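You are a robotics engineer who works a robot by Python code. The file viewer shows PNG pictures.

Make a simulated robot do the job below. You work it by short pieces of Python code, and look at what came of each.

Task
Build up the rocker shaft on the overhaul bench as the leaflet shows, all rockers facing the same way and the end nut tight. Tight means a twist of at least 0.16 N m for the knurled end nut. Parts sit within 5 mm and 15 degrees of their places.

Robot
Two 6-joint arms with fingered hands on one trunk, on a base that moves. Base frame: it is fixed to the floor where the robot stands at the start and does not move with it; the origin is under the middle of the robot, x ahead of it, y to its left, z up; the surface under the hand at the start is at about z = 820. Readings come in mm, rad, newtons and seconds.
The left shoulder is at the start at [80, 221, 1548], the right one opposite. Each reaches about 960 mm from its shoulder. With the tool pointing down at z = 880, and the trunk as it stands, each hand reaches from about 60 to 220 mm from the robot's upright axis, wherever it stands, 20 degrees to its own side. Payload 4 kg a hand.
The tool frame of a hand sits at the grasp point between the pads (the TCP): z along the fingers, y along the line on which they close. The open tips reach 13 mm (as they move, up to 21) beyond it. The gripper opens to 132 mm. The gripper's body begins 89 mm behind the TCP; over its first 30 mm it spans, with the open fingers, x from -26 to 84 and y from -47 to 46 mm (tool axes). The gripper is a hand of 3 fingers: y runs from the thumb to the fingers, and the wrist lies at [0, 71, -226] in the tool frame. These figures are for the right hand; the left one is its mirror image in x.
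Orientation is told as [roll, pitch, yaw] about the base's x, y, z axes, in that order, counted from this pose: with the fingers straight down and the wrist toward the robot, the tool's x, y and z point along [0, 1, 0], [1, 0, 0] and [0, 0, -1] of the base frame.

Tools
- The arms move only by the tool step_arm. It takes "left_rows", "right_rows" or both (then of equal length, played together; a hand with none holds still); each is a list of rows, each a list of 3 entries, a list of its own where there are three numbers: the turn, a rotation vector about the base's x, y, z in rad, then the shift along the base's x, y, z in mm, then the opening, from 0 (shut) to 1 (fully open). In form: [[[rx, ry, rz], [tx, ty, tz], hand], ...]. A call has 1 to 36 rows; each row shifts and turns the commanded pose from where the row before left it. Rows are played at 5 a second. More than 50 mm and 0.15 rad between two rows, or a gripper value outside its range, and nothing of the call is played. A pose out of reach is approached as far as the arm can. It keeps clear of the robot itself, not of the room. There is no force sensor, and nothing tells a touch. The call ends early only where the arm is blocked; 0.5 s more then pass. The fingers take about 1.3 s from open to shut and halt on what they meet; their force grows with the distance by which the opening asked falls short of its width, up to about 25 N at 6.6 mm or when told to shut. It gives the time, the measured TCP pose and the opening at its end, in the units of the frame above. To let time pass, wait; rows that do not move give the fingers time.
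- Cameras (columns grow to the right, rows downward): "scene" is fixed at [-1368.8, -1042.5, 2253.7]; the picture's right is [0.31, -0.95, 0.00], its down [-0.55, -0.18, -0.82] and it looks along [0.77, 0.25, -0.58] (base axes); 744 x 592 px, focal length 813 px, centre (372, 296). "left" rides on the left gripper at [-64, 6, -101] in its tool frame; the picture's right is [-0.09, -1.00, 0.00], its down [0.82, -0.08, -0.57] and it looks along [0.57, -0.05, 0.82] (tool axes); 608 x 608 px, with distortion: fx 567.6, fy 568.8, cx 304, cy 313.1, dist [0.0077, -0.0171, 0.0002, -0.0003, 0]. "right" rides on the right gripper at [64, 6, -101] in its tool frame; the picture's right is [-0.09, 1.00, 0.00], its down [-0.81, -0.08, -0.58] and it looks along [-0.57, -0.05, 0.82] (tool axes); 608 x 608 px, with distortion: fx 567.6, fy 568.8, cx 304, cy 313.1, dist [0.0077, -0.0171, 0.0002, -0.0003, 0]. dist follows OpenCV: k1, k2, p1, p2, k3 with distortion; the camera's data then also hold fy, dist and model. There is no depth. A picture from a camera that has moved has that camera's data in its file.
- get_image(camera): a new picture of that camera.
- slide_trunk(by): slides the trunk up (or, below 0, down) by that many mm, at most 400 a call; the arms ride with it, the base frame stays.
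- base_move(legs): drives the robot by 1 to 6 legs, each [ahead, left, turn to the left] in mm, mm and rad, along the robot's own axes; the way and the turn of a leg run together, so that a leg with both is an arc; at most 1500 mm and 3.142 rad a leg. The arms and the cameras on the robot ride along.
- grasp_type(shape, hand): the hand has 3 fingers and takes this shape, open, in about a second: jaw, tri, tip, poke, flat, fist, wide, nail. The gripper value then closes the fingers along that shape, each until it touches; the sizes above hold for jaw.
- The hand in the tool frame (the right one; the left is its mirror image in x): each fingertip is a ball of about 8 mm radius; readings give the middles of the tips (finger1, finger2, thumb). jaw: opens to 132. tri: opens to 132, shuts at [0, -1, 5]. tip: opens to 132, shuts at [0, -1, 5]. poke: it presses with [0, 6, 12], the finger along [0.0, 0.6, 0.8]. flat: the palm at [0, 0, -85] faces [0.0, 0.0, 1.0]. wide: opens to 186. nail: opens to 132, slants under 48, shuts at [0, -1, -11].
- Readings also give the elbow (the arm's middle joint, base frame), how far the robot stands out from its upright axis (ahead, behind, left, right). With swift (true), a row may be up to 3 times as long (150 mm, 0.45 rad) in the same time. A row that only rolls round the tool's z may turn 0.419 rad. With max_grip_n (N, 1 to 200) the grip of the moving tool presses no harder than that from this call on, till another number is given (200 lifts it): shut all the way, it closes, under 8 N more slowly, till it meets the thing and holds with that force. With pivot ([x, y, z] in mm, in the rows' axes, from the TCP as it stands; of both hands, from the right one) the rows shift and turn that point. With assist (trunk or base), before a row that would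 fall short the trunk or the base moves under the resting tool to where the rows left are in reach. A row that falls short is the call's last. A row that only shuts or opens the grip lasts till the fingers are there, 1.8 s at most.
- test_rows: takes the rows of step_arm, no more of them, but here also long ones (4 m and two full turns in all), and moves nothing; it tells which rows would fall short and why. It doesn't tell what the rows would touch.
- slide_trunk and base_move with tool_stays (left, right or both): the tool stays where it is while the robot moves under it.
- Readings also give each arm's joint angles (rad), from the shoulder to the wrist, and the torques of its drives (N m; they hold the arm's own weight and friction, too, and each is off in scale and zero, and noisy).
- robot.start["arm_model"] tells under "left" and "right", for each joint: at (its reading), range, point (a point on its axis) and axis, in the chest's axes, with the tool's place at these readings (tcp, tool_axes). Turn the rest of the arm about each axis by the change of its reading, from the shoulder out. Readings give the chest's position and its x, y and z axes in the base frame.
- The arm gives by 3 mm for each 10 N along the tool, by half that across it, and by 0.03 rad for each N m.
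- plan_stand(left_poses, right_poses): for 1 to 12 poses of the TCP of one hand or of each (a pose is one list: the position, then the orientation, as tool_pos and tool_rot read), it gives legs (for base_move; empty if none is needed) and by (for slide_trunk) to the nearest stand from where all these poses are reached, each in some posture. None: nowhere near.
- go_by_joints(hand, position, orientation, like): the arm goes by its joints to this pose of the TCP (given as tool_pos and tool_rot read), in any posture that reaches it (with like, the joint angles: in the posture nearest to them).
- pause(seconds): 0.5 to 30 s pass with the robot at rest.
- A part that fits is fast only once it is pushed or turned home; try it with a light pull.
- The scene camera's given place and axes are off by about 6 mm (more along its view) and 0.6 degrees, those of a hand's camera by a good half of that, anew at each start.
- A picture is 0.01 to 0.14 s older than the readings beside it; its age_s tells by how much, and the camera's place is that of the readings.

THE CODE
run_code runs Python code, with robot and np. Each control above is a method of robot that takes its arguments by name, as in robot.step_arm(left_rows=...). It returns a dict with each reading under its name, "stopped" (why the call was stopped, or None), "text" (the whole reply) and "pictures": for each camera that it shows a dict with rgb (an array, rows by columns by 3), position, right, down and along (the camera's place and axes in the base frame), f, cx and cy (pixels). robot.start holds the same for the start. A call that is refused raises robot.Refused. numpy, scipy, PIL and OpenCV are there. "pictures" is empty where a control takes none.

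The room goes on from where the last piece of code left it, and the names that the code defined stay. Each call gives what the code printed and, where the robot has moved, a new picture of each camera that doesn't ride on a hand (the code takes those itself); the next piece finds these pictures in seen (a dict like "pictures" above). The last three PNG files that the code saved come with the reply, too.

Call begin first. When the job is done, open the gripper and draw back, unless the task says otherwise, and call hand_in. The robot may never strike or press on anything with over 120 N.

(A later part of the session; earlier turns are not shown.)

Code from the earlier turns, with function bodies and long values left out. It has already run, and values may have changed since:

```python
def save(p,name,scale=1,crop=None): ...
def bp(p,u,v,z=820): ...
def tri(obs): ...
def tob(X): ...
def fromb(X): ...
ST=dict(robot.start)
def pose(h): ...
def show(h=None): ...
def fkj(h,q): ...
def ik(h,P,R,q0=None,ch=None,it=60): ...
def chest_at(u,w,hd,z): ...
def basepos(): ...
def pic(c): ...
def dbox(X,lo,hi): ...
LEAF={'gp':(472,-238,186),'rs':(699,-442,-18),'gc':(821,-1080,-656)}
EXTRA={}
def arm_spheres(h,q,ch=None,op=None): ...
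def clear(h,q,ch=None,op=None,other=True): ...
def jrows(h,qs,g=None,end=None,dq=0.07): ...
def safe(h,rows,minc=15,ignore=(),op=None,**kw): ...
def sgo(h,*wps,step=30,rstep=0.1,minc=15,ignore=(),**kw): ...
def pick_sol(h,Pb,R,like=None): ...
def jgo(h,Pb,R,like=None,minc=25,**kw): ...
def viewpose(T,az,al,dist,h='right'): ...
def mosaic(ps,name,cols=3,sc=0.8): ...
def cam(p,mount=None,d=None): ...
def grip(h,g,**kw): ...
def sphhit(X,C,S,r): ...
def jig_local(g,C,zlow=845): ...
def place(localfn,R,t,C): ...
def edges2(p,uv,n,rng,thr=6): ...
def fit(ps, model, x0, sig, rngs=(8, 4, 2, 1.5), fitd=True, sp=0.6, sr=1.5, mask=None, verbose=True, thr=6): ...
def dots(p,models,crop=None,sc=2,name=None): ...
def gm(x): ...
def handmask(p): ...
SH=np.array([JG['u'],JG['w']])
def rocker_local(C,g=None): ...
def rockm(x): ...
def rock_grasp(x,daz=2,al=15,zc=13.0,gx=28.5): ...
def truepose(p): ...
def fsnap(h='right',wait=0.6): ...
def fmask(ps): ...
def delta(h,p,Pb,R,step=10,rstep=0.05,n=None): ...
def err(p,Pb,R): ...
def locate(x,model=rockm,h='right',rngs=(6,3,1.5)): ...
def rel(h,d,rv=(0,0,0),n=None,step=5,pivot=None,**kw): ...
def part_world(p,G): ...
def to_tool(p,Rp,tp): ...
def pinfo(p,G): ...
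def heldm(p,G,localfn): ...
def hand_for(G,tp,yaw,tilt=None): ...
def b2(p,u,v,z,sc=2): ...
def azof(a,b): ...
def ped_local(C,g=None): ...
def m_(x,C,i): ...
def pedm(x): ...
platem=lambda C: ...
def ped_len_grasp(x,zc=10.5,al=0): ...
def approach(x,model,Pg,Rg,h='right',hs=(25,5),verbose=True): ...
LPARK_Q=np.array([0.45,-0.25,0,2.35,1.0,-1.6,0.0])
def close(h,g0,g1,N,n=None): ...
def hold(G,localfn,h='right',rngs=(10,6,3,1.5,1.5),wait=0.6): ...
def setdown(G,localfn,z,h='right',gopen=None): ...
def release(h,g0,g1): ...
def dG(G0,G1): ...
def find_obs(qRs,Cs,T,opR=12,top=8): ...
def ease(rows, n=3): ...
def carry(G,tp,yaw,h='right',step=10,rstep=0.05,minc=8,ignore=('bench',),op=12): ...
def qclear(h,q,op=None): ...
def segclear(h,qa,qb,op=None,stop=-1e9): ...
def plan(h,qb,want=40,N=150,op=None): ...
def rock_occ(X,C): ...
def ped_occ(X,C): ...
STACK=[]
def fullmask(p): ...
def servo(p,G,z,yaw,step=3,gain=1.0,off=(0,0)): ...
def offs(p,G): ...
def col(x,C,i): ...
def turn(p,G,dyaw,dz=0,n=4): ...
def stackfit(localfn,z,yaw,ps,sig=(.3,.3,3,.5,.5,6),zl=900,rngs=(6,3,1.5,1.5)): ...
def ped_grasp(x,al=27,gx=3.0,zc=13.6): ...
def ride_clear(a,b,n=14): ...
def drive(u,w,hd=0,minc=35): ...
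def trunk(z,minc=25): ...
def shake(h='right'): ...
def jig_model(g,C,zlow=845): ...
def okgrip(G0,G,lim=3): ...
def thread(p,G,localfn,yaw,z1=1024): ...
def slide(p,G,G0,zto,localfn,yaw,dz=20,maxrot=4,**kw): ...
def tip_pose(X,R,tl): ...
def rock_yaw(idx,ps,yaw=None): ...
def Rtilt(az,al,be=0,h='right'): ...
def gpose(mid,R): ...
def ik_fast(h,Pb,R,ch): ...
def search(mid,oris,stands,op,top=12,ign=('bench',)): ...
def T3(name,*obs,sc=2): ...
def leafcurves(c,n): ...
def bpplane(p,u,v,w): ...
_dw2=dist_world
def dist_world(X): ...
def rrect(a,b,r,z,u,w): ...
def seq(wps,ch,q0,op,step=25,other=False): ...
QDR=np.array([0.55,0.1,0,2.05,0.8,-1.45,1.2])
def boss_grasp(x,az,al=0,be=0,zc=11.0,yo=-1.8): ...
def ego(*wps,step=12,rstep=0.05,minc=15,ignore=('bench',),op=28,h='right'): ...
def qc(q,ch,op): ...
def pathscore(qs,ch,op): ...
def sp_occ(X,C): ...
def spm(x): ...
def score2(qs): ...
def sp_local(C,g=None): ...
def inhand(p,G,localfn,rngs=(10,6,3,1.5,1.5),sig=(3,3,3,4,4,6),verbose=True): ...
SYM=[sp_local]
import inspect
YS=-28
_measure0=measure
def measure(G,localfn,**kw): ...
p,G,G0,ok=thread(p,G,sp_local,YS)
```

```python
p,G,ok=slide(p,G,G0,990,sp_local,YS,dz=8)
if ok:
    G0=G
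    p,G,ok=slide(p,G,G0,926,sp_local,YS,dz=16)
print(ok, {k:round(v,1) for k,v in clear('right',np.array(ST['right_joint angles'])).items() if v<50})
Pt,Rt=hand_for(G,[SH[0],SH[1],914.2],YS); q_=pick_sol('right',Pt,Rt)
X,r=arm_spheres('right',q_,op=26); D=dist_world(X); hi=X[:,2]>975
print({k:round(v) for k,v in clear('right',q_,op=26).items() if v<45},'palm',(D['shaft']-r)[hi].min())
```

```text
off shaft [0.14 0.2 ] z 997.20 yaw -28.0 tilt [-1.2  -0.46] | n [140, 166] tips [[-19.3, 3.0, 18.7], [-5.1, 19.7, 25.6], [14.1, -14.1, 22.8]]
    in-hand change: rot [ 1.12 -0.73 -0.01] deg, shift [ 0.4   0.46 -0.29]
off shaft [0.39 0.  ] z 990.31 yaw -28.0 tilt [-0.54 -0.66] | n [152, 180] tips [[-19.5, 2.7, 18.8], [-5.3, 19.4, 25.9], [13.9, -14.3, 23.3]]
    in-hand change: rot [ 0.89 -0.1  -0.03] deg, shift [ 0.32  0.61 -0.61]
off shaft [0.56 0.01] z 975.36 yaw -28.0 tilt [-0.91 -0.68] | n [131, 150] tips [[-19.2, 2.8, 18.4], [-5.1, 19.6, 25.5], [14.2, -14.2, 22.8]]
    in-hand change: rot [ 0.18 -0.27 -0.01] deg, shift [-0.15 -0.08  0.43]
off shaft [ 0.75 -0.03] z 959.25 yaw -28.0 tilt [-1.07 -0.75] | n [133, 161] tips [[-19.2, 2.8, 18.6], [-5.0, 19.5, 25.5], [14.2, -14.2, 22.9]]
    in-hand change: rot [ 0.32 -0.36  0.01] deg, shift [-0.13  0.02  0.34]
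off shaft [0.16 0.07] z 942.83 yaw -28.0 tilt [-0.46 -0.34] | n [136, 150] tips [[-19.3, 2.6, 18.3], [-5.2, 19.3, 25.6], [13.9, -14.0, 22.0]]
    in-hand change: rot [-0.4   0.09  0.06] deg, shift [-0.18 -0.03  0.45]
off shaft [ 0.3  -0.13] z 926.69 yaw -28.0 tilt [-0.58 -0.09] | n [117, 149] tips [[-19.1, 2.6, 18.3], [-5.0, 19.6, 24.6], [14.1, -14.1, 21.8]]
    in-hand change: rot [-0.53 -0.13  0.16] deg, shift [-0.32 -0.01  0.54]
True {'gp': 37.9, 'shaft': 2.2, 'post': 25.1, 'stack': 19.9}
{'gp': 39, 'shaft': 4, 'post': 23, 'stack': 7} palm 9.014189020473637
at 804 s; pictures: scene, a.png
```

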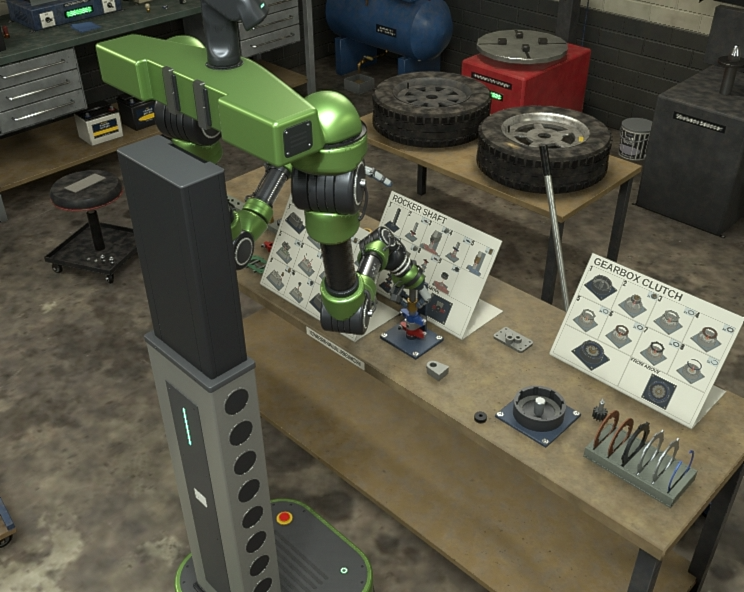

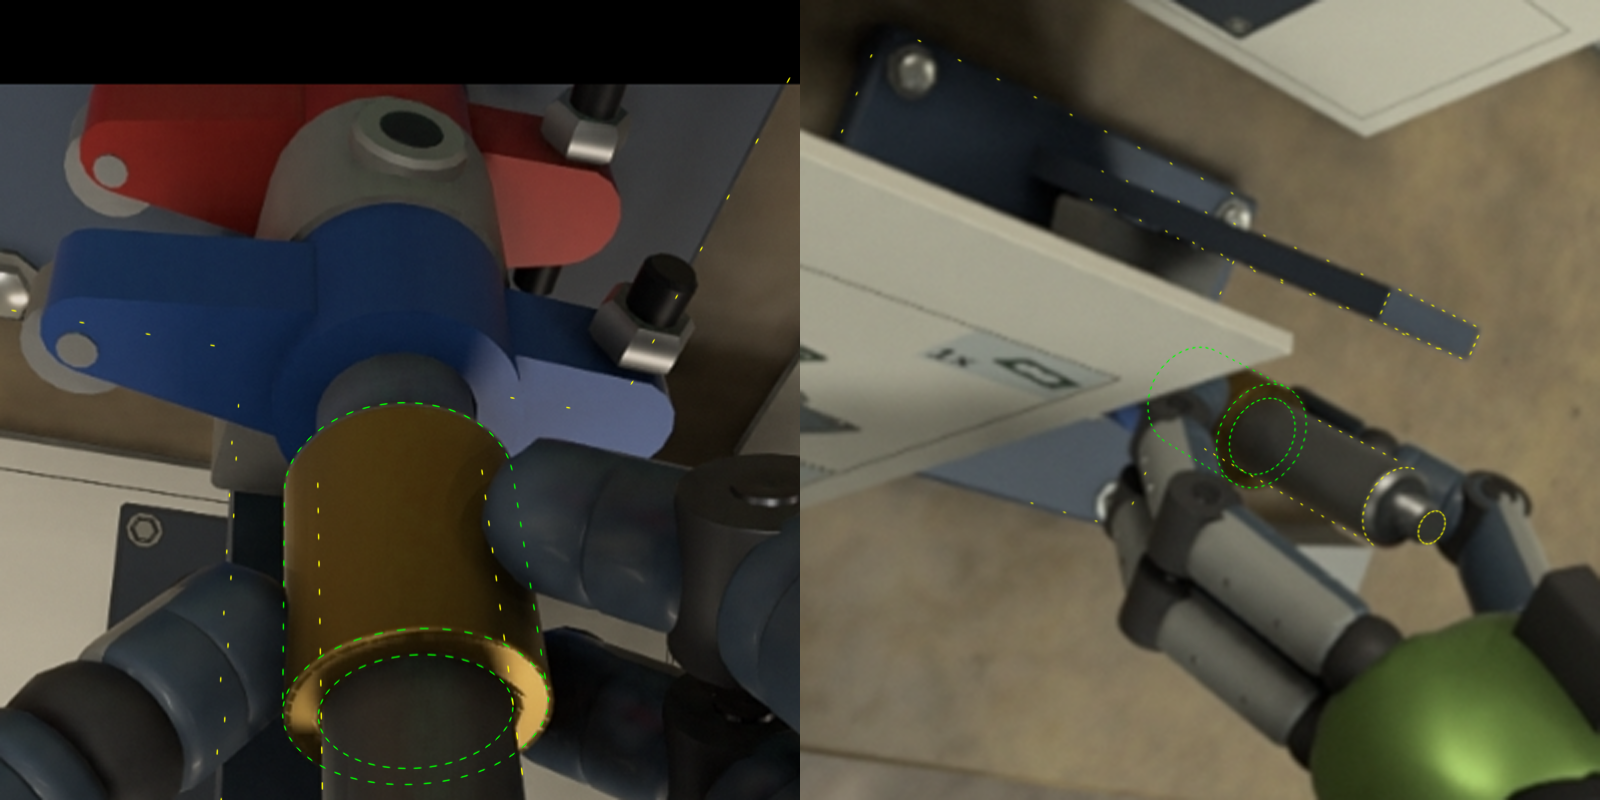

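```python
o,z,t=offs(p,G)
rel('right',[-0.2,0,914.4-z],n=5)
p,G=measure(G,sp_local,rngs=(4,2,1.5),name='b.png'); print(dG(G0,G))
o,z,t=offs(p,G)
if z<916.5:
    release('right',0.18,0.38)
    d_=np.array([np.cos(np.radians(200)),np.sin(np.radians(200)),0])
    rel('right',d_*40+[0,0,6]); rel('right',d_*10+[0,0,30])
    p=fsnap('right'); 
    S4=stackfit(sp_local,914.2,0,[p],sig=(.3,.3,3,.5,.5,.01))
    print(rock_yaw(2,[p]))
```

```text
off shaft [ 0.62 -0.1 ] z 914.04 yaw -27.8 tilt [-1.2   0.13] | n [98, 153] tips [[-19.0, 2.5, 18.3], [-4.7, 18.3, 25.2], [14.2, -14.2, 21.4]]
in-hand change: rot [-0.38 -0.85  0.29] deg, shift [-0.14  0.17  0.8 ]
seated: off [-0.37 -0.14] z 913.25 yaw -0.0 tilt [-0.26 -0.19]
seated: off [-0.09  0.22] z 891.52 yaw -89.5 tilt [-0.02  0.19]
-89.48620676618954
at 812 s; pictures: scene, b.png, a.png
```

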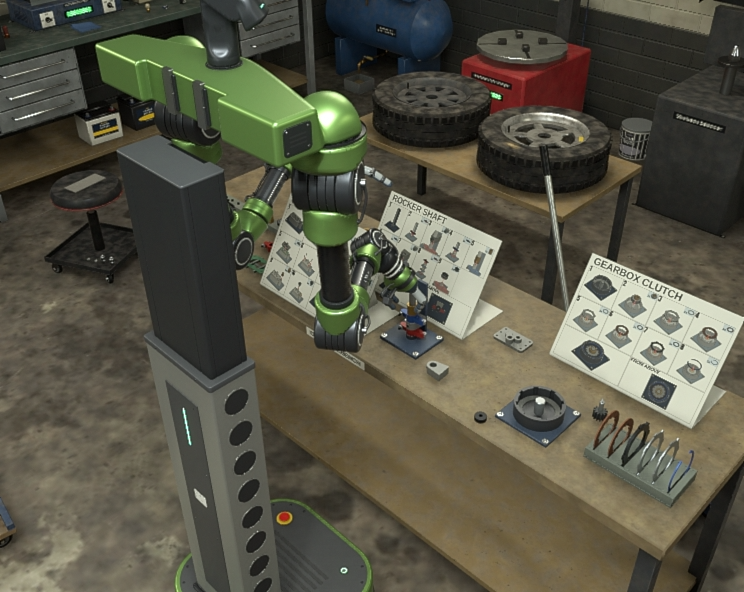

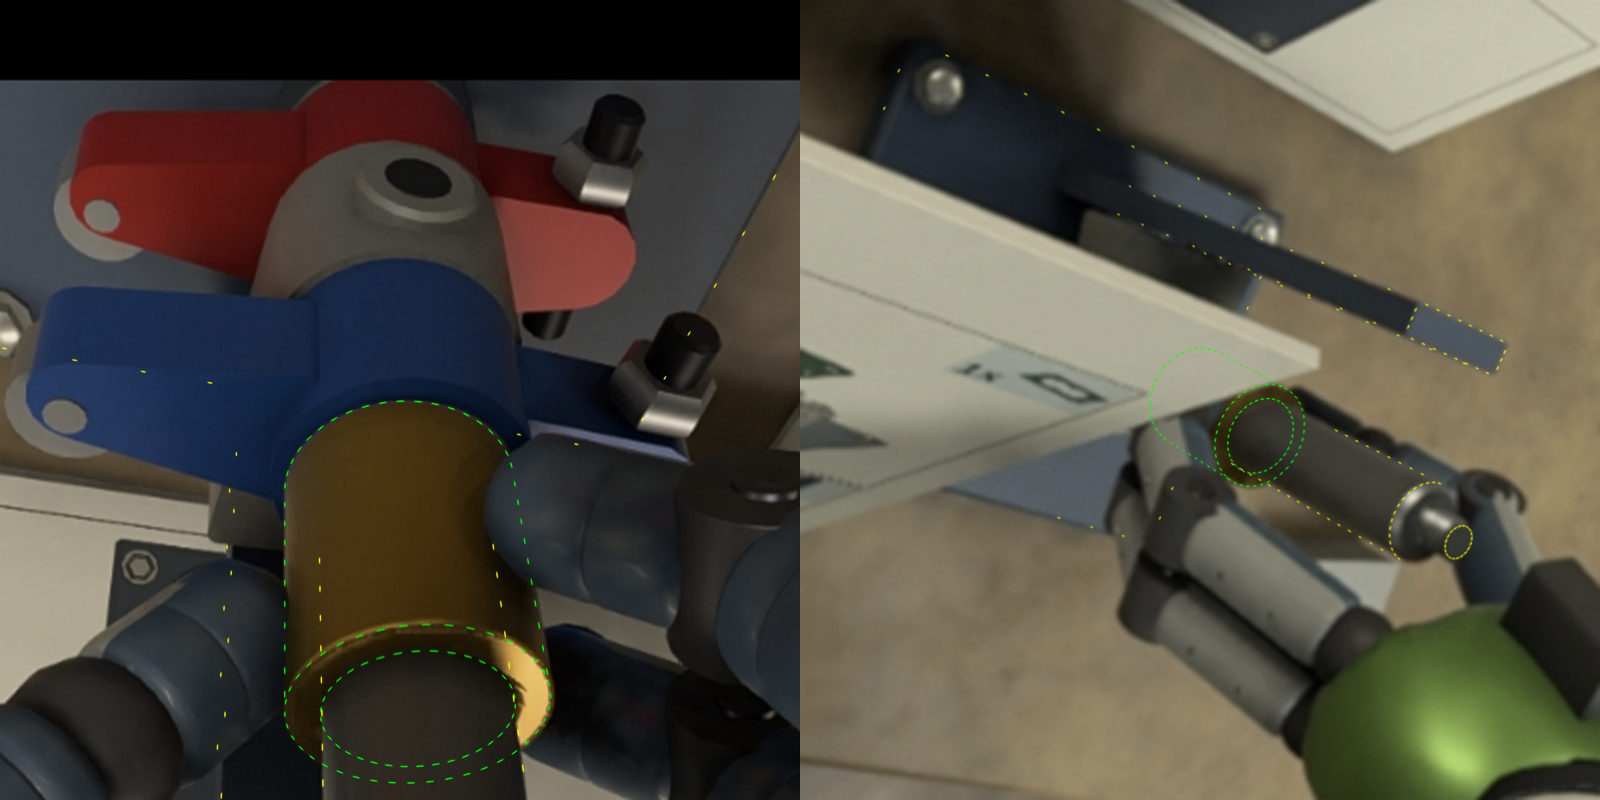

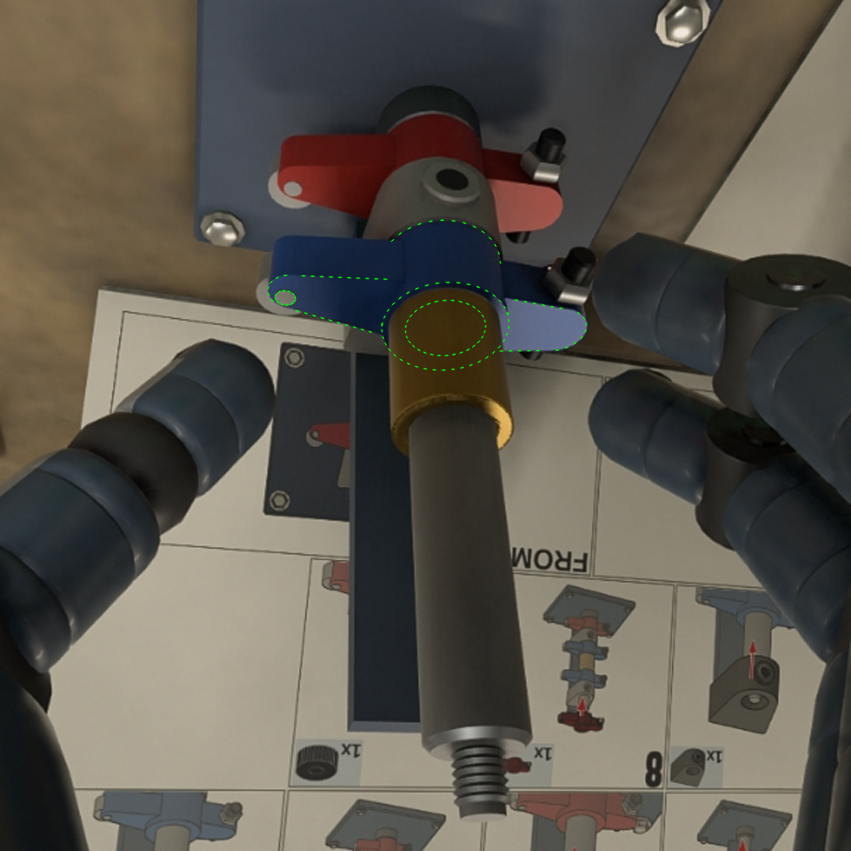

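```python
STACK.append((sp_local,np.eye(3),np.array([SH[0],SH[1],913.8])))
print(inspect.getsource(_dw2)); 
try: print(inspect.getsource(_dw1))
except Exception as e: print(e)
ok=sgo('right',(tob(pose('right')[0])+[-25,-40,110],None),minc=15,ignore=('shaft','stack'))
ok=safe('left',jrows('left',plan('left',LPARK_Q)),25)
ok=safe('right',jrows('right',plan('right',QDR)),25)
show()
```

```text
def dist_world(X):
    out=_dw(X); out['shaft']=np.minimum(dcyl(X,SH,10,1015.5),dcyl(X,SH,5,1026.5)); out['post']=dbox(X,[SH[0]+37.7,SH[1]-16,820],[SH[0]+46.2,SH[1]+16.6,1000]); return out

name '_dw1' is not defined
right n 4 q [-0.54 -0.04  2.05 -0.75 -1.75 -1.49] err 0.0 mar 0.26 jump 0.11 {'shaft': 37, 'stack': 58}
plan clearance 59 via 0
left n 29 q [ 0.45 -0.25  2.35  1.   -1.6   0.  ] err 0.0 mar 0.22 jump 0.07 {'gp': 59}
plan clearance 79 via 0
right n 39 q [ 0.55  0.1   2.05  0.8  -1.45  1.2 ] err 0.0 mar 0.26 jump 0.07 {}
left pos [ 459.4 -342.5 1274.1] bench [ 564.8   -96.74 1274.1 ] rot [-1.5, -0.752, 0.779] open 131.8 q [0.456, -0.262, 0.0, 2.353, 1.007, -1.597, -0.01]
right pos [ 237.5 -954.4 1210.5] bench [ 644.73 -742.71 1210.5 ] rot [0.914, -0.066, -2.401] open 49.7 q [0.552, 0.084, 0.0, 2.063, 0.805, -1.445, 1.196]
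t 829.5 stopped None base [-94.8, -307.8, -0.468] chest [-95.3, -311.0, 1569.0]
at 830 s; pictures: scene
```

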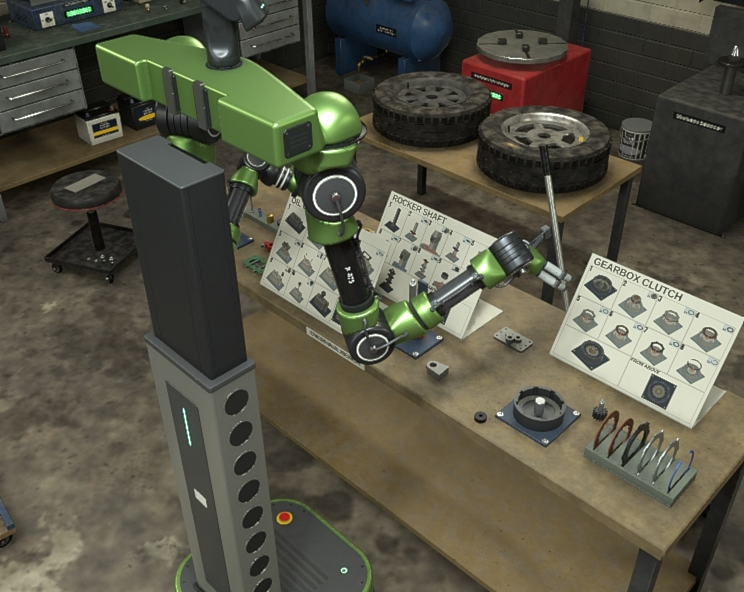

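```python
s=pic('scene')
for nm,(u_,v_,z_) in dict(stool_base1=(152,240,60),stool_base2=(122,278,60),stool_base3=(48,258,60),leg=(186,390,0),bench_corner=(140,217,820),lowleft=(8,540,30)).items():
    print(nm,tob(bp(s,u_,v_,z_)))
print(ST['stands out'])
b=list(basepos())+[ST['chest position'][2]]
D=ride_clear(b,[40,600,0,b[3]],30); print({k:round(v) for k,v in D.items() if v<120})
```

```text
stool_base1 [ 976.63 1792.75   60.  ]
stool_base2 [ 682.81 1592.47   60.  ]
stool_base3 [ 514.87 2009.88   60.  ]
leg [475.67 765.23   0.  ]
bench_corner [434.63 798.49 820.  ]
lowleft [-383.03  529.38   30.  ]
[622.0, 290.0, 398.0, 482.0]
{'r:gp': 102}
at 830 s; pictures: none, as the robot has not moved
```

```python
drive(70,500,0)
s=pic('scene')
for v_ in (560,500,450,400,350): print(tob(bp(s,0,v_,30)))
views=[]
for T,az,al,dist in [((640,330,830),20,35,400),((740,130,830),-10,30,420)]:
    Pb,R=viewpose(T,az,al,dist); q=pick_sol('right',Pb,R); print(Pb,q)
    if q is not None: print({k:round(v) for k,v in clear('right',q).items() if v<120})
```

```text
{}
base [ 65.8 497.7   0.5] None
[-436.51  471.63   30.  ]
[-327.23  712.78   30.  ]
[-222.47  943.95   30.  ]
[-102.35 1209.01   30.  ]
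[  36.78 1516.03   30.  ]
[ 651.81  317.59 1110.51] [ 0.18  0.12  0.    1.84  0.91 -1.75  1.11]
{'gp': 67}
[ 769.63  107.77 1128.74] [ 0.43  0.49  0.    1.4   0.79 -1.57  1.28]
{'gp': 113, 'rs': 110}
at 834 s; pictures: scene
```

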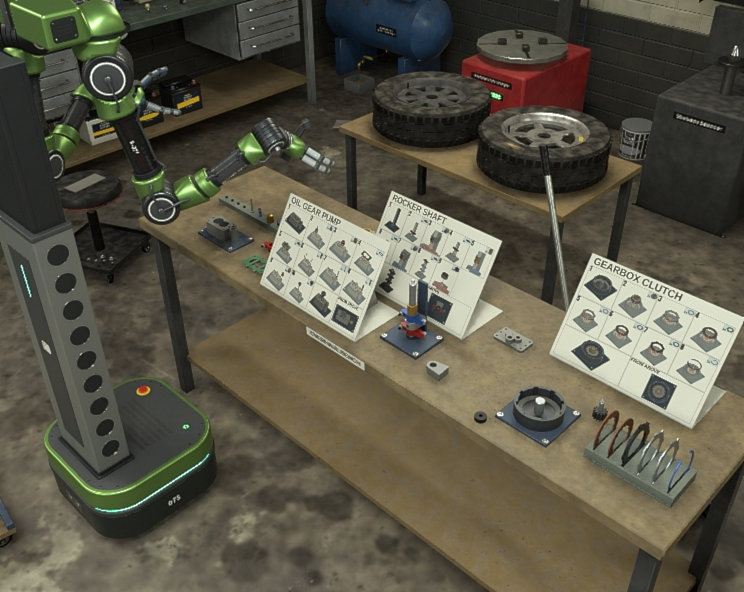

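```python
grip('right',1.0)
views=[]
for T,az,al,dist in [((760,130,830),-10,30,430),((660,340,830),20,35,430),((680,300,830),60,30,430)]:
    Pb,R=viewpose(T,az,al,dist)
    if jgo('right',Pb,R,minc=30): views.append(fsnap('right'))
mosaic(views,'a.png',3,1.0)
for i,v in enumerate(views[:2]): save(v,'%s.png'%'bc'[i],1.8)
```

```text
right n 12 q [ 0.42  0.55  1.33  0.79 -1.55  1.27] err 0.0 mar 0.45 jump 0.07 {}
right n 8 q [ 0.16  0.19  1.84  0.91 -1.78  1.17] err 0.0 mar 0.23 jump 0.07 {}
no IK
at 842 s; pictures: scene, a.png, b.png, c.png
```

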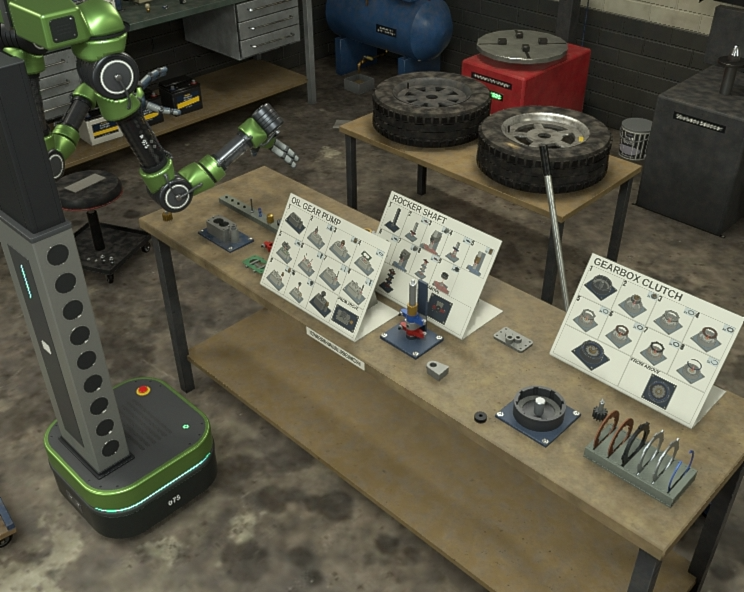

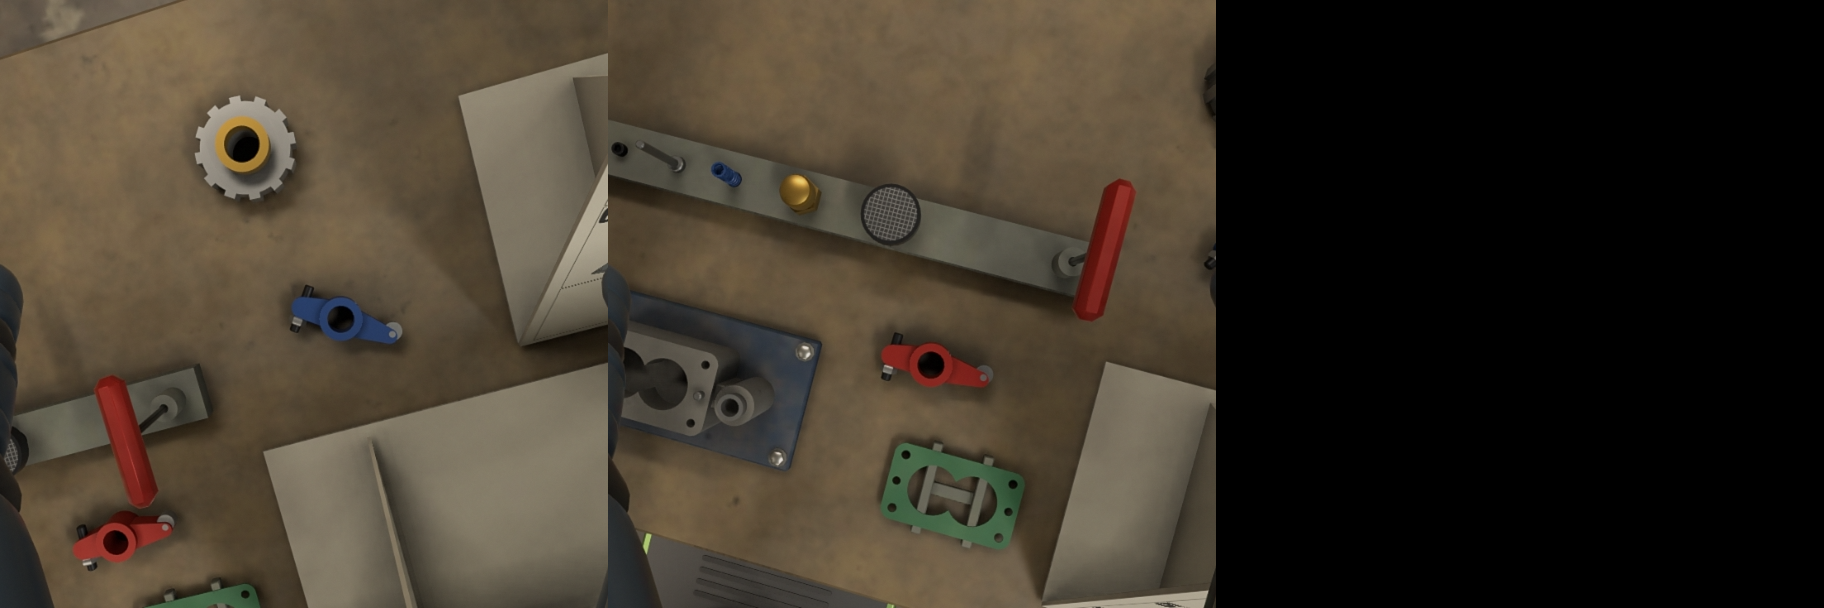

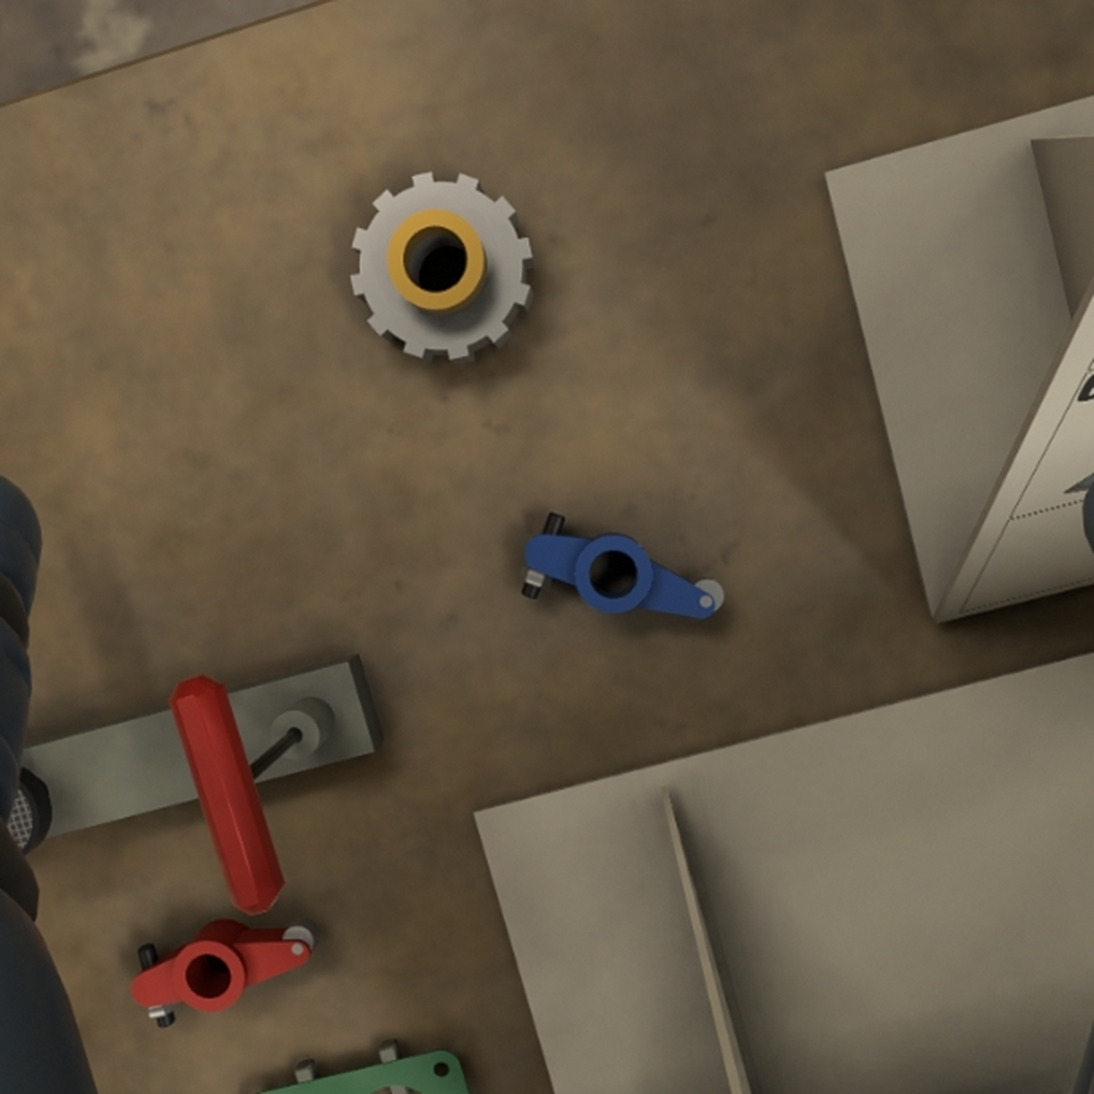

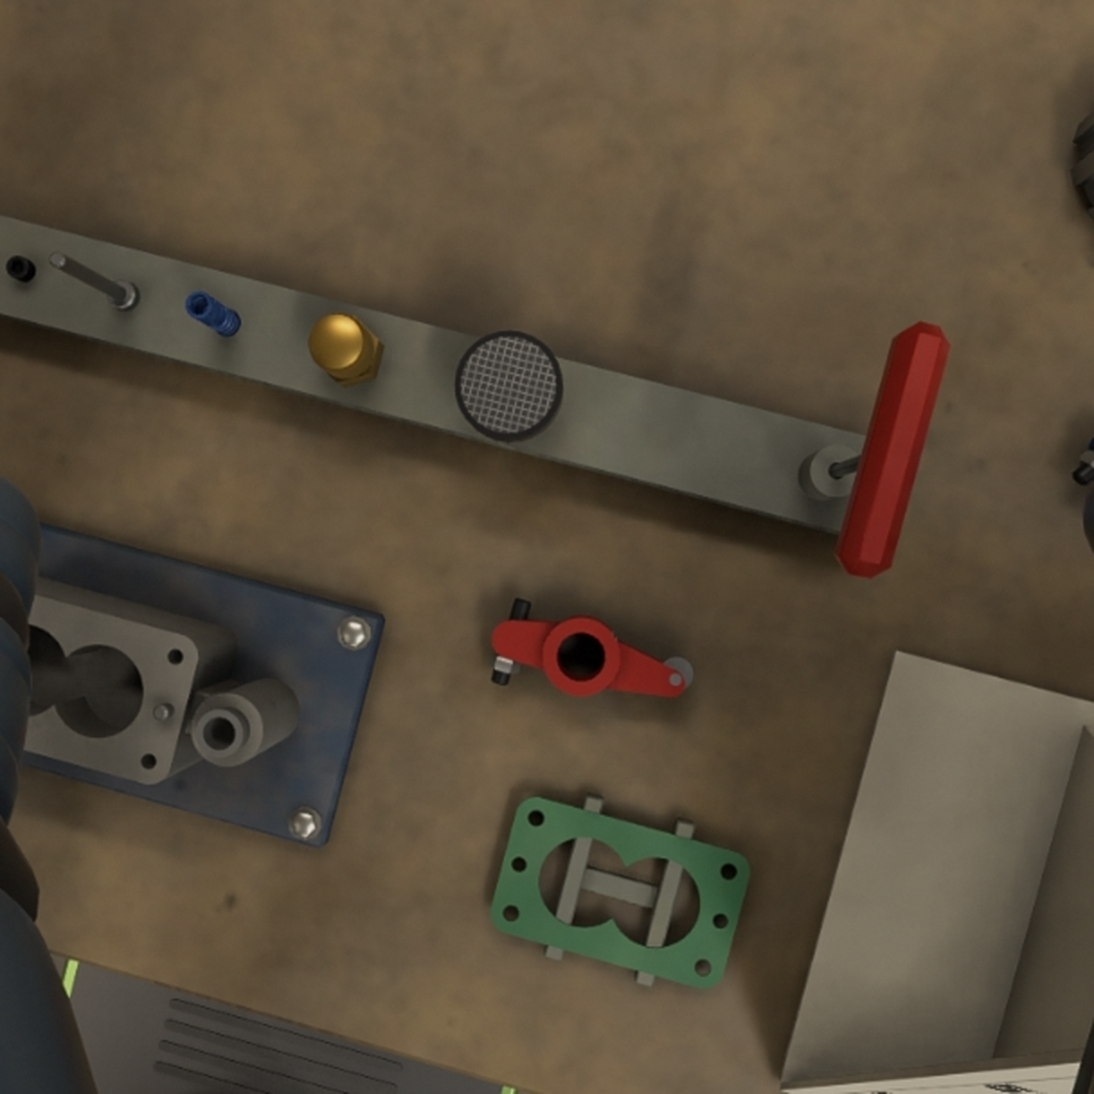

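```python
c0,c1=cam(views[0]),cam(views[1]); s=pic('scene')
f=lambda a:(a-0.4)/1.8
def T2(a,b):
    X,e=tri([(c0,f(a[0]),f(a[1])),(c1,f(b[0]),f(b[1]))]); return tob(X),e
print('T far',T2((198,682),(925,328))); print('T near',T2((260,906),(863,570))); print('socket',T2((296,733),(833,470))); print('gasket',T2((441,1069),(729,871))); print('leaf corner',T2((475,814),(897,652)))
print('red bore',T2((209,975),(582,656)))
print('hub',b2(views[0],438,259,860,1.8),b2(views[0],438,259,880,1.8),b2(views[0],352,280,840,1.8))
print('rack corners',b2(views[0],352,660,835,1.8),b2(views[0],373,752,835,1.8),b2(views[1],0,217,835,1.8),b2(views[1],0,316,835,1.8))
print('gasket corners',[b2(views[1],u_,v_,835,1.8) for u_,v_ in [(525,795),(752,852),(718,992),(488,925)]])
print('pump jig',[b2(views[1],u_,v_,830,1.8) for u_,v_ in [(384,615),(326,846)]])
print('rs leaf', b2(views[0],826,173,820,1.8), b2(views[0],937,622,820,1.8))
def rk(v,a,b):
    A_=b2(v,a[0],a[1],841.5,1.8); B_=b2(v,b[0],b[1],838,1.8); return np.array([A_[0],A_[1],819.5,np.degrees(np.arctan2(B_[1]-A_[1],B_[0]-A_[0]))])
BLUE2=fit([views[0]],lambda x_,C,i:rockm(x_)(C),rk(views[0],(613,573),(706,601)),[4,4,.01,4],rngs=(6,3,1.5))
RED2=fit(views,lambda x_,C,i:rockm(x_)(C),rk(views[1],(582,656),(676,680)),[4,4,.01,4],rngs=(6,3,1.5))
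save(s,'a.png',5,crop=(150,160,330,300))
```

```text
T far (array([760.79, 243.67, 938.22]), [array([-1.5, -1.4]), array([0.4, 2.1])])
T near (array([683.9 , 242.94, 941.83]), [array([-0.6, -0.7]), array([0.3, 1. ])])
socket (array([722.23, 244.42, 861.2 ]), [array([-0.6, -0.6]), array([0.2, 0.8])])
gasket (array([553.07, 234.68, 828.98]), [array([-0.4, -0.5]), array([0.2, 0.7])])
leaf corner (array([660.58, 190.51, 822.62]), [array([-0.5, -0.6]), array([0.2, 0.8])])
red bore (array([624.77, 318.55, 841.75]), [array([-0.4, -0.5]), array([0.2, 0.6])])
hub [887.12 138.73 860.  ] [882.46 136.76 880.  ] [893.08 176.96 840.  ]
rack corners [741.62 221.27 835.  ] [700.82 223.35 835.  ] [738.15 609.14 835.  ] [697.3 598.  835. ]
gasket corners [array([561.88, 326.21, 835.  ]), array([565.39, 229.2 , 835.  ]), array([505.34, 227.04, 835.  ]), array([504.85, 326.64, 835.  ])]
pump jig [array([617.94, 404.72, 830.  ]), array([515.79, 402.66, 830.  ])]
rs leaf [887.01 -22.46 820.  ] [693.07 -24.58 820.  ]
fit n 149 med px 0.10 x [ 749.89  104.11  819.5  -122.65] sd [0.74 0.74 0.01 0.16]
fit n 288 med px 0.12 x [624.34 319.14 819.5  -89.43] sd [0.56 0.56 0.01 0.11]
at 842 s; pictures: a.png
```

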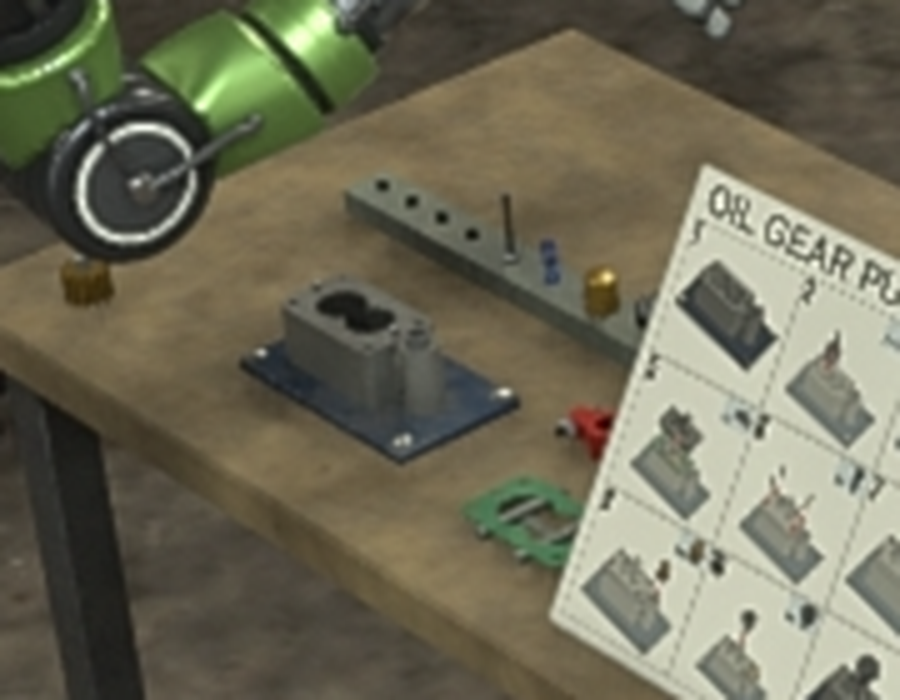

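```python
_dw3=dist_world
BOXES={'Thandle':([676,232,925],[768,255,952]),'Tshaft':([710,232,820],[734,256,930]),'rackL':([696,218,800],[745,745,848]),'rackitems':([696,360,800],[745,520,900]),'rod':([710,520,800],[735,570,930]),
       'pump':([512,400,800],[620,595,897]),'gasket':([496,224,800],[574,331,834])}
def dist_world(X):
    out=_dw3(X)
    for n,(a,b) in BOXES.items(): out[n]=dbox(X,a,b)
    return out
LEAF['gp']=(472,-238,191); LEAF['rs']=(695,-442,-18)
EXTRA['hub']=((886,139),41,875); EXTRA['gear']=((498,725),25,870)
EXTRA['red2']=((624,312),42,842)
import time; t0=time.time()
stands=[(u_,w_,hd,z_) for u_ in (120,) for w_ in (350,500,650) for hd in (-45,-20,0,20) for z_ in (1480,1570)]
oris=[(az,al,be) for az in (57,237) for al in (-6,0,6) for be in (-8,0,8)]
out=search([BLUE2[0],BLUE2[1],819.5+11],oris,stands,50,top=20); print(time.time()-t0)
```

```text
-8 gp (120, 500, 20, 1570) (237, 6, -8) [ 0.71  0.48  0.62 -0.36 -0.61 -2.71] 0.29
-7 gp (120, 500, 20, 1480) (57, -6, -8) [ 0.74  0.64  0.65  0.01 -1.85  0.22] 0.15
-14 gp (120, 350, 0, 1480) (57, 6, -8) [ 0.12  0.67  0.58  0.32 -1.73  0.4 ] 0.28
-20 gp (120, 350, 20, 1570) (237, 6, -8) [ 0.4   0.34  0.85 -0.5  -0.8  -2.37] 0.63
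-15 gp (120, 500, 20, 1480) (57, 0, -8) [ 0.78  0.61  0.7   0.08 -1.86  0.15] 0.14
-16 gp (120, 500, 20, 1570) (237, 0, -8) [ 0.76  0.45  0.68 -0.16 -0.59 -2.86] 0.14
-28 gp (120, 350, 20, 1570) (237, 0, -8) [ 0.45  0.29  0.93 -0.37 -0.75 -2.46] 0.55
-27 gp (120, 350, 20, 1570) (237, -6, -8) [ 0.5   0.26  0.98 -0.22 -0.7  -2.55] 0.45
-21 gp (120, 500, 20, 1480) (57, 6, -8) [ 0.82  0.6   0.72  0.15 -1.87  0.08] 0.14
-30 gp (120, 350, 20, 1570) (237, 6, 0) [ 0.36  0.25  0.96 -0.65 -0.74 -2.24] 0.76
-31 gp (120, 350, 20, 1480) (237, -6, 8) [ 0.42  0.02  1.49 -0.44 -0.77 -2.39] 0.61
-30 gp (120, 350, 20, 1480) (237, 6, -8) [ 0.4   0.24  1.27 -0.4  -1.1  -2.54] 0.46
-31 gp (120, 350, 0, 1480) (237, -6, 8) [-0.02  0.22  1.24 -0.54 -0.77 -2.24] 0.76
-32 gp (120, 350, 20, 1480) (237, 0, 0) [ 0.41  0.13  1.41 -0.4  -0.94 -2.49] 0.51
-32 gp (120, 500, -20, 1480) (237, -6, 8) [-0.12  0.57  0.7  -0.41 -0.48 -2.47] 0.53
-32 gp (120, 350, 0, 1570) (237, 0, 0) [-0.03  0.5   0.57 -0.71 -0.59 -2.04] 0.54
-30 gp (120, 500, 20, 1570) (237, 6, 0) [ 0.69  0.35  0.81 -0.46 -0.54 -2.63] 0.37
-33 gp (120, 350, -20, 1480) (237, -6, 8) [-0.39  0.5   0.82 -0.65 -0.66 -2.09] 0.78
-33 gp (120, 500, 0, 1570) (237, -6, 8) [ 0.3   0.45  0.61 -0.55 -0.27 -2.35] 0.58
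-33 gp (120, 350, 0, 1570) (237, 0, 8) [-0.06  0.4   0.69 -0.94 -0.58 -1.83] 0.66
1.3847286701202393
at 842 s; pictures: none, as the robot has not moved
```

```python
stands=[(u_,w_,hd,z_) for u_ in (80,120) for w_ in (0,100,200,300,400,500,600) for hd in (30,45,60,75) for z_ in (1520,1580)]
oris=[(az,al,be) for az in (57,237) for al in (-6,0,6) for be in (-8,0,8)]
out=search([BLUE2[0],BLUE2[1],819.5+11],oris,stands,50,top=25)
```

```text
28 gp (120, 100, 45, 1580) (57, 0, 0) [ 0.65  0.48  0.57  0.43 -1.61  0.61] 0.39
30 gp (120, 200, 60, 1580) (57, -6, 0) [ 1.19  0.45  0.62  0.2  -1.75  0.43] 0.26
28 gp (120, 0, 75, 1580) (57, -6, 0) [ 1.16  0.43  0.65  0.37 -1.69  0.69] 0.32
29 gp (120, 200, 75, 1580) (57, 0, 0) [ 1.63  0.46  0.61  0.16 -1.75  0.23] 0.24
24 gp (80, 0, 75, 1580) (57, -6, -8) [ 1.13  0.49  0.58  0.3  -1.56  0.71] 0.45
27 gp (120, 100, 60, 1580) (57, -6, 0) [ 0.98  0.43  0.65  0.33 -1.71  0.62] 0.29
25 gp (120, 200, 45, 1580) (57, 0, 0) [ 0.85  0.46  0.61  0.32 -1.7   0.44] 0.31
21 gp (120, 0, 45, 1580) (57, 0, -8) [ 0.4   0.47  0.61  0.45 -1.44  0.82] 0.57
22 gp (80, 100, 60, 1580) (57, -6, -8) [ 0.95  0.48  0.59  0.26 -1.58  0.64] 0.42
23 gp (120, 0, 60, 1580) (57, 0, 0) [ 0.81  0.42  0.67  0.48 -1.61  0.7 ] 0.39
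22 gp (80, 200, 60, 1580) (57, -6, -8) [ 1.15  0.48  0.59  0.16 -1.62  0.46] 0.39
19 gp (80, 0, 60, 1580) (57, 0, -8) [ 0.78  0.48  0.6   0.41 -1.48  0.72] 0.52
24 gp (120, 100, 75, 1580) (57, -6, 0) [ 1.37  0.41  0.69  0.25 -1.76  0.51] 0.25
19 gp (80, 200, 45, 1580) (57, 0, -8) [ 0.82  0.5   0.57  0.28 -1.56  0.47] 0.45
18 gp (120, 300, 30, 1580) (57, 0, -8) [ 0.66  0.48  0.6   0.23 -1.59  0.39] 0.41
18 rs (80, 0, 75, 1580) (57, 6, 0) [ 1.25  0.48  0.56  0.46 -1.6   0.48] 0.41
16 gp (120, 200, 30, 1580) (57, 0, -8) [ 0.45  0.46  0.62  0.33 -1.55  0.57] 0.45
18 gp (80, 100, 75, 1580) (57, -6, -8) [ 1.33  0.45  0.65  0.2  -1.63  0.54] 0.37
17 gp (120, 100, 45, 1580) (57, -6, -8) [ 0.56  0.42  0.69  0.32 -1.59  0.76] 0.42
20 gp (120, 200, 60, 1580) (57, 0, 0) [ 1.24  0.4   0.71  0.24 -1.77  0.35] 0.24
15 gp (120, 0, 60, 1580) (57, -6, -8) [ 0.73  0.39  0.75  0.37 -1.58  0.85] 0.43
18 gp (80, 200, 75, 1580) (57, 0, -8) [ 1.59  0.47  0.63  0.15 -1.63  0.27] 0.28
18 rs (120, 200, 75, 1580) (57, 6, 0) [ 1.68  0.43  0.65  0.21 -1.76  0.14] 0.19
15 gp (120, 300, 60, 1580) (57, -6, -8) [ 1.37  0.39  0.75  0.04 -1.7   0.27] 0.3
15 gp (120, 300, 45, 1580) (57, -6, -8) [ 0.98  0.41  0.72  0.11 -1.68  0.39] 0.33
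at 842 s; pictures: none, as the robot has not moved
```

```python
stands=[(u_,w_,hd,z_) for u_ in (110,125) for w_ in (100,150,200,250,300) for hd in (45,55,65) for z_ in (1560,1585)]
oris=[(az,al,be) for az in (50,57,64) for al in (-9,-4,0) for be in (-4,0,5)]
out=search([BLUE2[0],BLUE2[1],819.5+11.5],oris,stands,50,top=10)
print(ST['trunk travel left (down, up)'], ST['chest position'])
for o in out[:3]:
    ch=chest_at(*o[2]); az,al,be=o[3]
    Pg,Rg=boss_grasp(BLUE2,az,al,be,zc=11.5)
    print(o[2],o[3])
    for dz,be2,du in [(30,be,0),(60,be-5,0),(100,be-10,0),(160,be-18,20),(260,be-35,30),(330,be-45,30)]:
        P2,R2=boss_grasp(BLUE2+[du,0,dz,0],az,al,be2,zc=11.5)
        q_,e_,m_=ik('right',fromb(P2)+[0,0,3],R2,o[4],ch)
        print('  ',dz,be2,round(e_,1),round(m_,2),{k:round(v) for k,v in clear('right',q_,ch,op=50,other=False).items() if v<80})
```

```text
38 gp (125, 150, 55, 1585) (50, -9, 0) [ 0.96  0.47  0.55  0.33 -1.67  0.68] 0.34
39 gp (125, 200, 65, 1585) (50, -9, 0) [ 1.32  0.48  0.55  0.21 -1.71  0.52] 0.29
39 gp (125, 200, 65, 1585) (57, -9, 0) [ 1.3   0.48  0.55  0.14 -1.73  0.44] 0.28
38 gp (125, 250, 55, 1585) (57, -4, 0) [ 1.18  0.48  0.55  0.17 -1.72  0.34] 0.29
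37 gp (125, 250, 65, 1585) (64, 0, 0) [ 1.46  0.48  0.56  0.08 -1.73  0.12] 0.28
36 gp (125, 250, 45, 1585) (50, -9, -4) [ 0.89  0.49  0.55  0.22 -1.65  0.59] 0.36
35 gp (125, 250, 45, 1585) (57, -9, -4) [ 0.87  0.48  0.55  0.16 -1.66  0.5 ] 0.34
35 gp (125, 300, 65, 1585) (57, -4, -4) [ 1.53  0.49  0.56  0.05 -1.68  0.19] 0.33
35 gp (110, 200, 55, 1585) (50, -9, -4) [ 1.04  0.48  0.56  0.24 -1.64  0.61] 0.36
36 hub (110, 150, 65, 1585) (64, -4, 0) [ 1.22  0.48  0.56  0.19 -1.72  0.36] 0.29
[-822.0, 18.0] [286.0, 411.2, 1568.7]
(125, 150, 55, 1585) (50, -9, 0)
   30 0 0.0 0.18 {'bench': 31, 'gp': 33, 'gpg1': 67, 'rs': 56, 'hub': 51, 'Thandle': 58, 'Tshaft': 71, 'rackL': 73}
   60 -5 0.0 0.09 {'bench': 60, 'gp': 33, 'gpg1': 73, 'rs': 74, 'hub': 61, 'Thandle': 59, 'Tshaft': 69}
   100 -10 0.0 0.01 {'gp': 46, 'rs': 74, 'Thandle': 68, 'Tshaft': 74}
   160 -18 27.2 0.0 {'gp': 73}
   260 -35 62.1 0.0 {}
   330 -45 92.4 0.0 {}
(125, 200, 65, 1585) (50, -9, 0)
   30 0 0.0 0.13 {'bench': 31, 'gp': 33, 'gpg1': 67, 'rs': 56, 'hub': 51, 'Thandle': 58, 'Tshaft': 71, 'rackL': 73}
   60 -5 0.0 0.04 {'bench': 60, 'gp': 33, 'gpg1': 73, 'rs': 74, 'hub': 61, 'Thandle': 59, 'Tshaft': 69}
   100 -10 14.8 0.0 {'gp': 45, 'rs': 73, 'Thandle': 69, 'Tshaft': 73}
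   160 -18 42.8 0.0 {'gp': 72, 'rs': 77}
   260 -35 62.7 0.0 {}
   330 -45 81.1 0.0 {}
(125, 200, 65, 1585) (57, -9, 0)
   30 0 0.0 0.11 {'bench': 31, 'gp': 33, 'gpg1': 62, 'rs': 65, 'hub': 45, 'Thandle': 49, 'Tshaft': 75, 'rackL': 78}
   60 -5 0.0 0.02 {'bench': 60, 'gp': 32, 'gpg1': 68, 'hub': 57, 'Thandle': 52, 'Tshaft': 76}
   100 -10 21.7 0.0 {'gp': 45, 'rs': 78, 'hub': 76, 'Thandle': 76, 'Tshaft': 79}
   160 -18 48.3 0.0 {'gp': 73}
   260 -35 60.1 0.0 {}
   330 -45 72.2 0.0 {}
at 842 s; pictures: none, as the robot has not moved
```

```python
for j in robot.start['arm_model']['right']['joints'] if isinstance(robot.start['arm_model']['right'],dict) and 'joints' in robot.start['arm_model']['right'] else []: print(j['range'])
st=(125,250,55,1585); ch=chest_at(*st)
Pg,Rg=boss_grasp(BLUE2,57,-4,0,zc=11.5); qg=ik_fast('right',Pg,Rg,ch)[0][0]; print(qg)
def tcp_of(q,ch):
    P,R,_,_=fkj('right',q); return tob(ch[1]@P+ch[0]+[0,0,-3]),ch[1]@R
for dq in [(0,0,0,0,0,0,0),(0.02,0.05,0,0.05,0,0,0),(0.05,0.1,0,0.1,0,0,0),(0.1,0.2,0,0.1,0,0,0),(0.15,0.3,0,0.2,0,0,0),(0.15,0.35,0,0.35,0,0,0),(0.1,0.3,0,0.6,0,0,0)]:
    q_=qg+np.array(dq); P_,R_=tcp_of(q_,ch)
    print(dq,P_,np.round(tob(R_[:,2]),2),{k:round(v) for k,v in clear('right',q_,ch,op=50,other=False).items() if v<80})
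```

```text
[ 1.18  0.47  0.    0.57  0.17 -1.72  0.34]
(0, 0, 0, 0, 0, 0, 0) [748.55 105.38 835.8 ] [-0.04 -0.06 -1.  ] {'bench': 2, 'gp': 36, 'gpg1': 54, 'rs': 48, 'hub': 43, 'Thandle': 53, 'Tshaft': 72, 'rackL': 69}
(0.02, 0.05, 0, 0.05, 0, 0, 0) [802.6   83.45 868.95] [ 0.06 -0.08 -1.  ] {'bench': 33, 'gp': 58, 'rs': 31, 'hub': 31}
(0.05, 0.1, 0, 0.1, 0, 0, 0) [851.72  55.07 906.91] [ 0.15 -0.11 -0.98] {'bench': 68, 'rs': 31, 'hub': 44}
(0.1, 0.2, 0, 0.1, 0, 0, 0) [905.95   9.34 962.17] [ 0.24 -0.15 -0.96] {'rs': 18}
(0.15, 0.3, 0, 0.2, 0, 0, 0) [ 978.99  -50.99 1060.71] [ 0.4  -0.23 -0.89] {'rs': 66}
(0.15, 0.35, 0, 0.35, 0, 0, 0) [1034.36  -73.03 1157.6 ] [ 0.56 -0.29 -0.78] {}
(0.1, 0.3, 0, 0.6, 0, 0, 0) [1064.18  -44.63 1233.03] [ 0.71 -0.31 -0.64] {}
at 842 s; pictures: none, as the robot has not moved
```

```python
def jcheck(qs,ch,op=50):
    D={}
    for a,b in zip(qs[:-1],qs[1:]):
        for t in np.linspace(0,1,8):
            for k,v in clear('right',a+(b-a)*t,ch,op=op,other=False).items(): D[k]=min(D.get(k,1e9),v)
    return {k:round(v) for k,v in D.items() if v<80}
def way(Pg,Rg,ch):
    qg=ik_fast('right',Pg,Rg,ch)[0][0]
    q1,e,m=ik('right',fromb(Pg+[12,0,35])+[0,0,3],Rg,qg,ch); print('q1',q1,e,m)
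    return [qg,q1,qg+[-0.01,0.04,0,0.25,0,0.02,0],qg+[-0.03,0.15,0,0.45,0,0.1,0],qg+[-0.03,0.2,0,0.8,0,0.3,0]]
W=way(Pg,Rg,ch)
for q_ in W: print(tcp_of(q_,ch)[0],np.round(tob(tcp_of(q_,ch)[1][:,2]),2))
print(jcheck(W,ch), jcheck(W[1:],ch))
print({k:round(v) for k,v in clear('left',np.array(ST['left_joint angles']),ch,other=False).items() if v<150})
grip('right',0.38)
ok=safe('right',jrows('right',plan('right',QDR)),30); trunk(1585)
b=list(basepos())+[ST['chest position'][2]]
print({k:round(v) for k,v in ride_clear(b,[b[0],250,0,b[3]]).items() if v<120},{k:round(v) for k,v in ride_clear([b[0],250,0,b[3]],[b[0],250,55,b[3]]).items() if v<120},{k:round(v) for k,v in ride_clear([b[0],250,55,b[3]],[125,250,55,b[3]]).items() if v<120})
```

```text
q1 [ 1.18  0.42  0.    0.78  0.18 -1.88  0.38] 0.006010272836378032 0.13168795522740595
[748.55 105.38 835.8 ] [-0.04 -0.06 -1.  ]
[760.56 105.37 870.79] [-0.04 -0.06 -1.  ]
[877.86  81.05 920.65] [ 0.26 -0.13 -0.96]
[1019.52   62.92 1068.34] [ 0.6  -0.19 -0.78]
[1116.12   39.95 1304.53] [ 0.91 -0.28 -0.3 ]
{'bench': 2, 'gp': 36, 'gpg1': 54, 'rs': 48, 'hub': 20, 'Thandle': 53, 'Tshaft': 72, 'rackL': 69} {'bench': 37, 'gp': 41, 'gpg1': 74, 'rs': 48, 'hub': 20, 'Thandle': 61, 'Tshaft': 79}
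{}
plan clearance 76 via 0
right n 7 q [ 0.55  0.1   2.05  0.8  -1.45  1.2 ] err 0.0 mar 0.28 jump 0.07 {}
chest [285.6, 412.2, 1584.3] None
{'r:gp': 119} {'r:gp': 119} {}
at 847 s; pictures: scene
```

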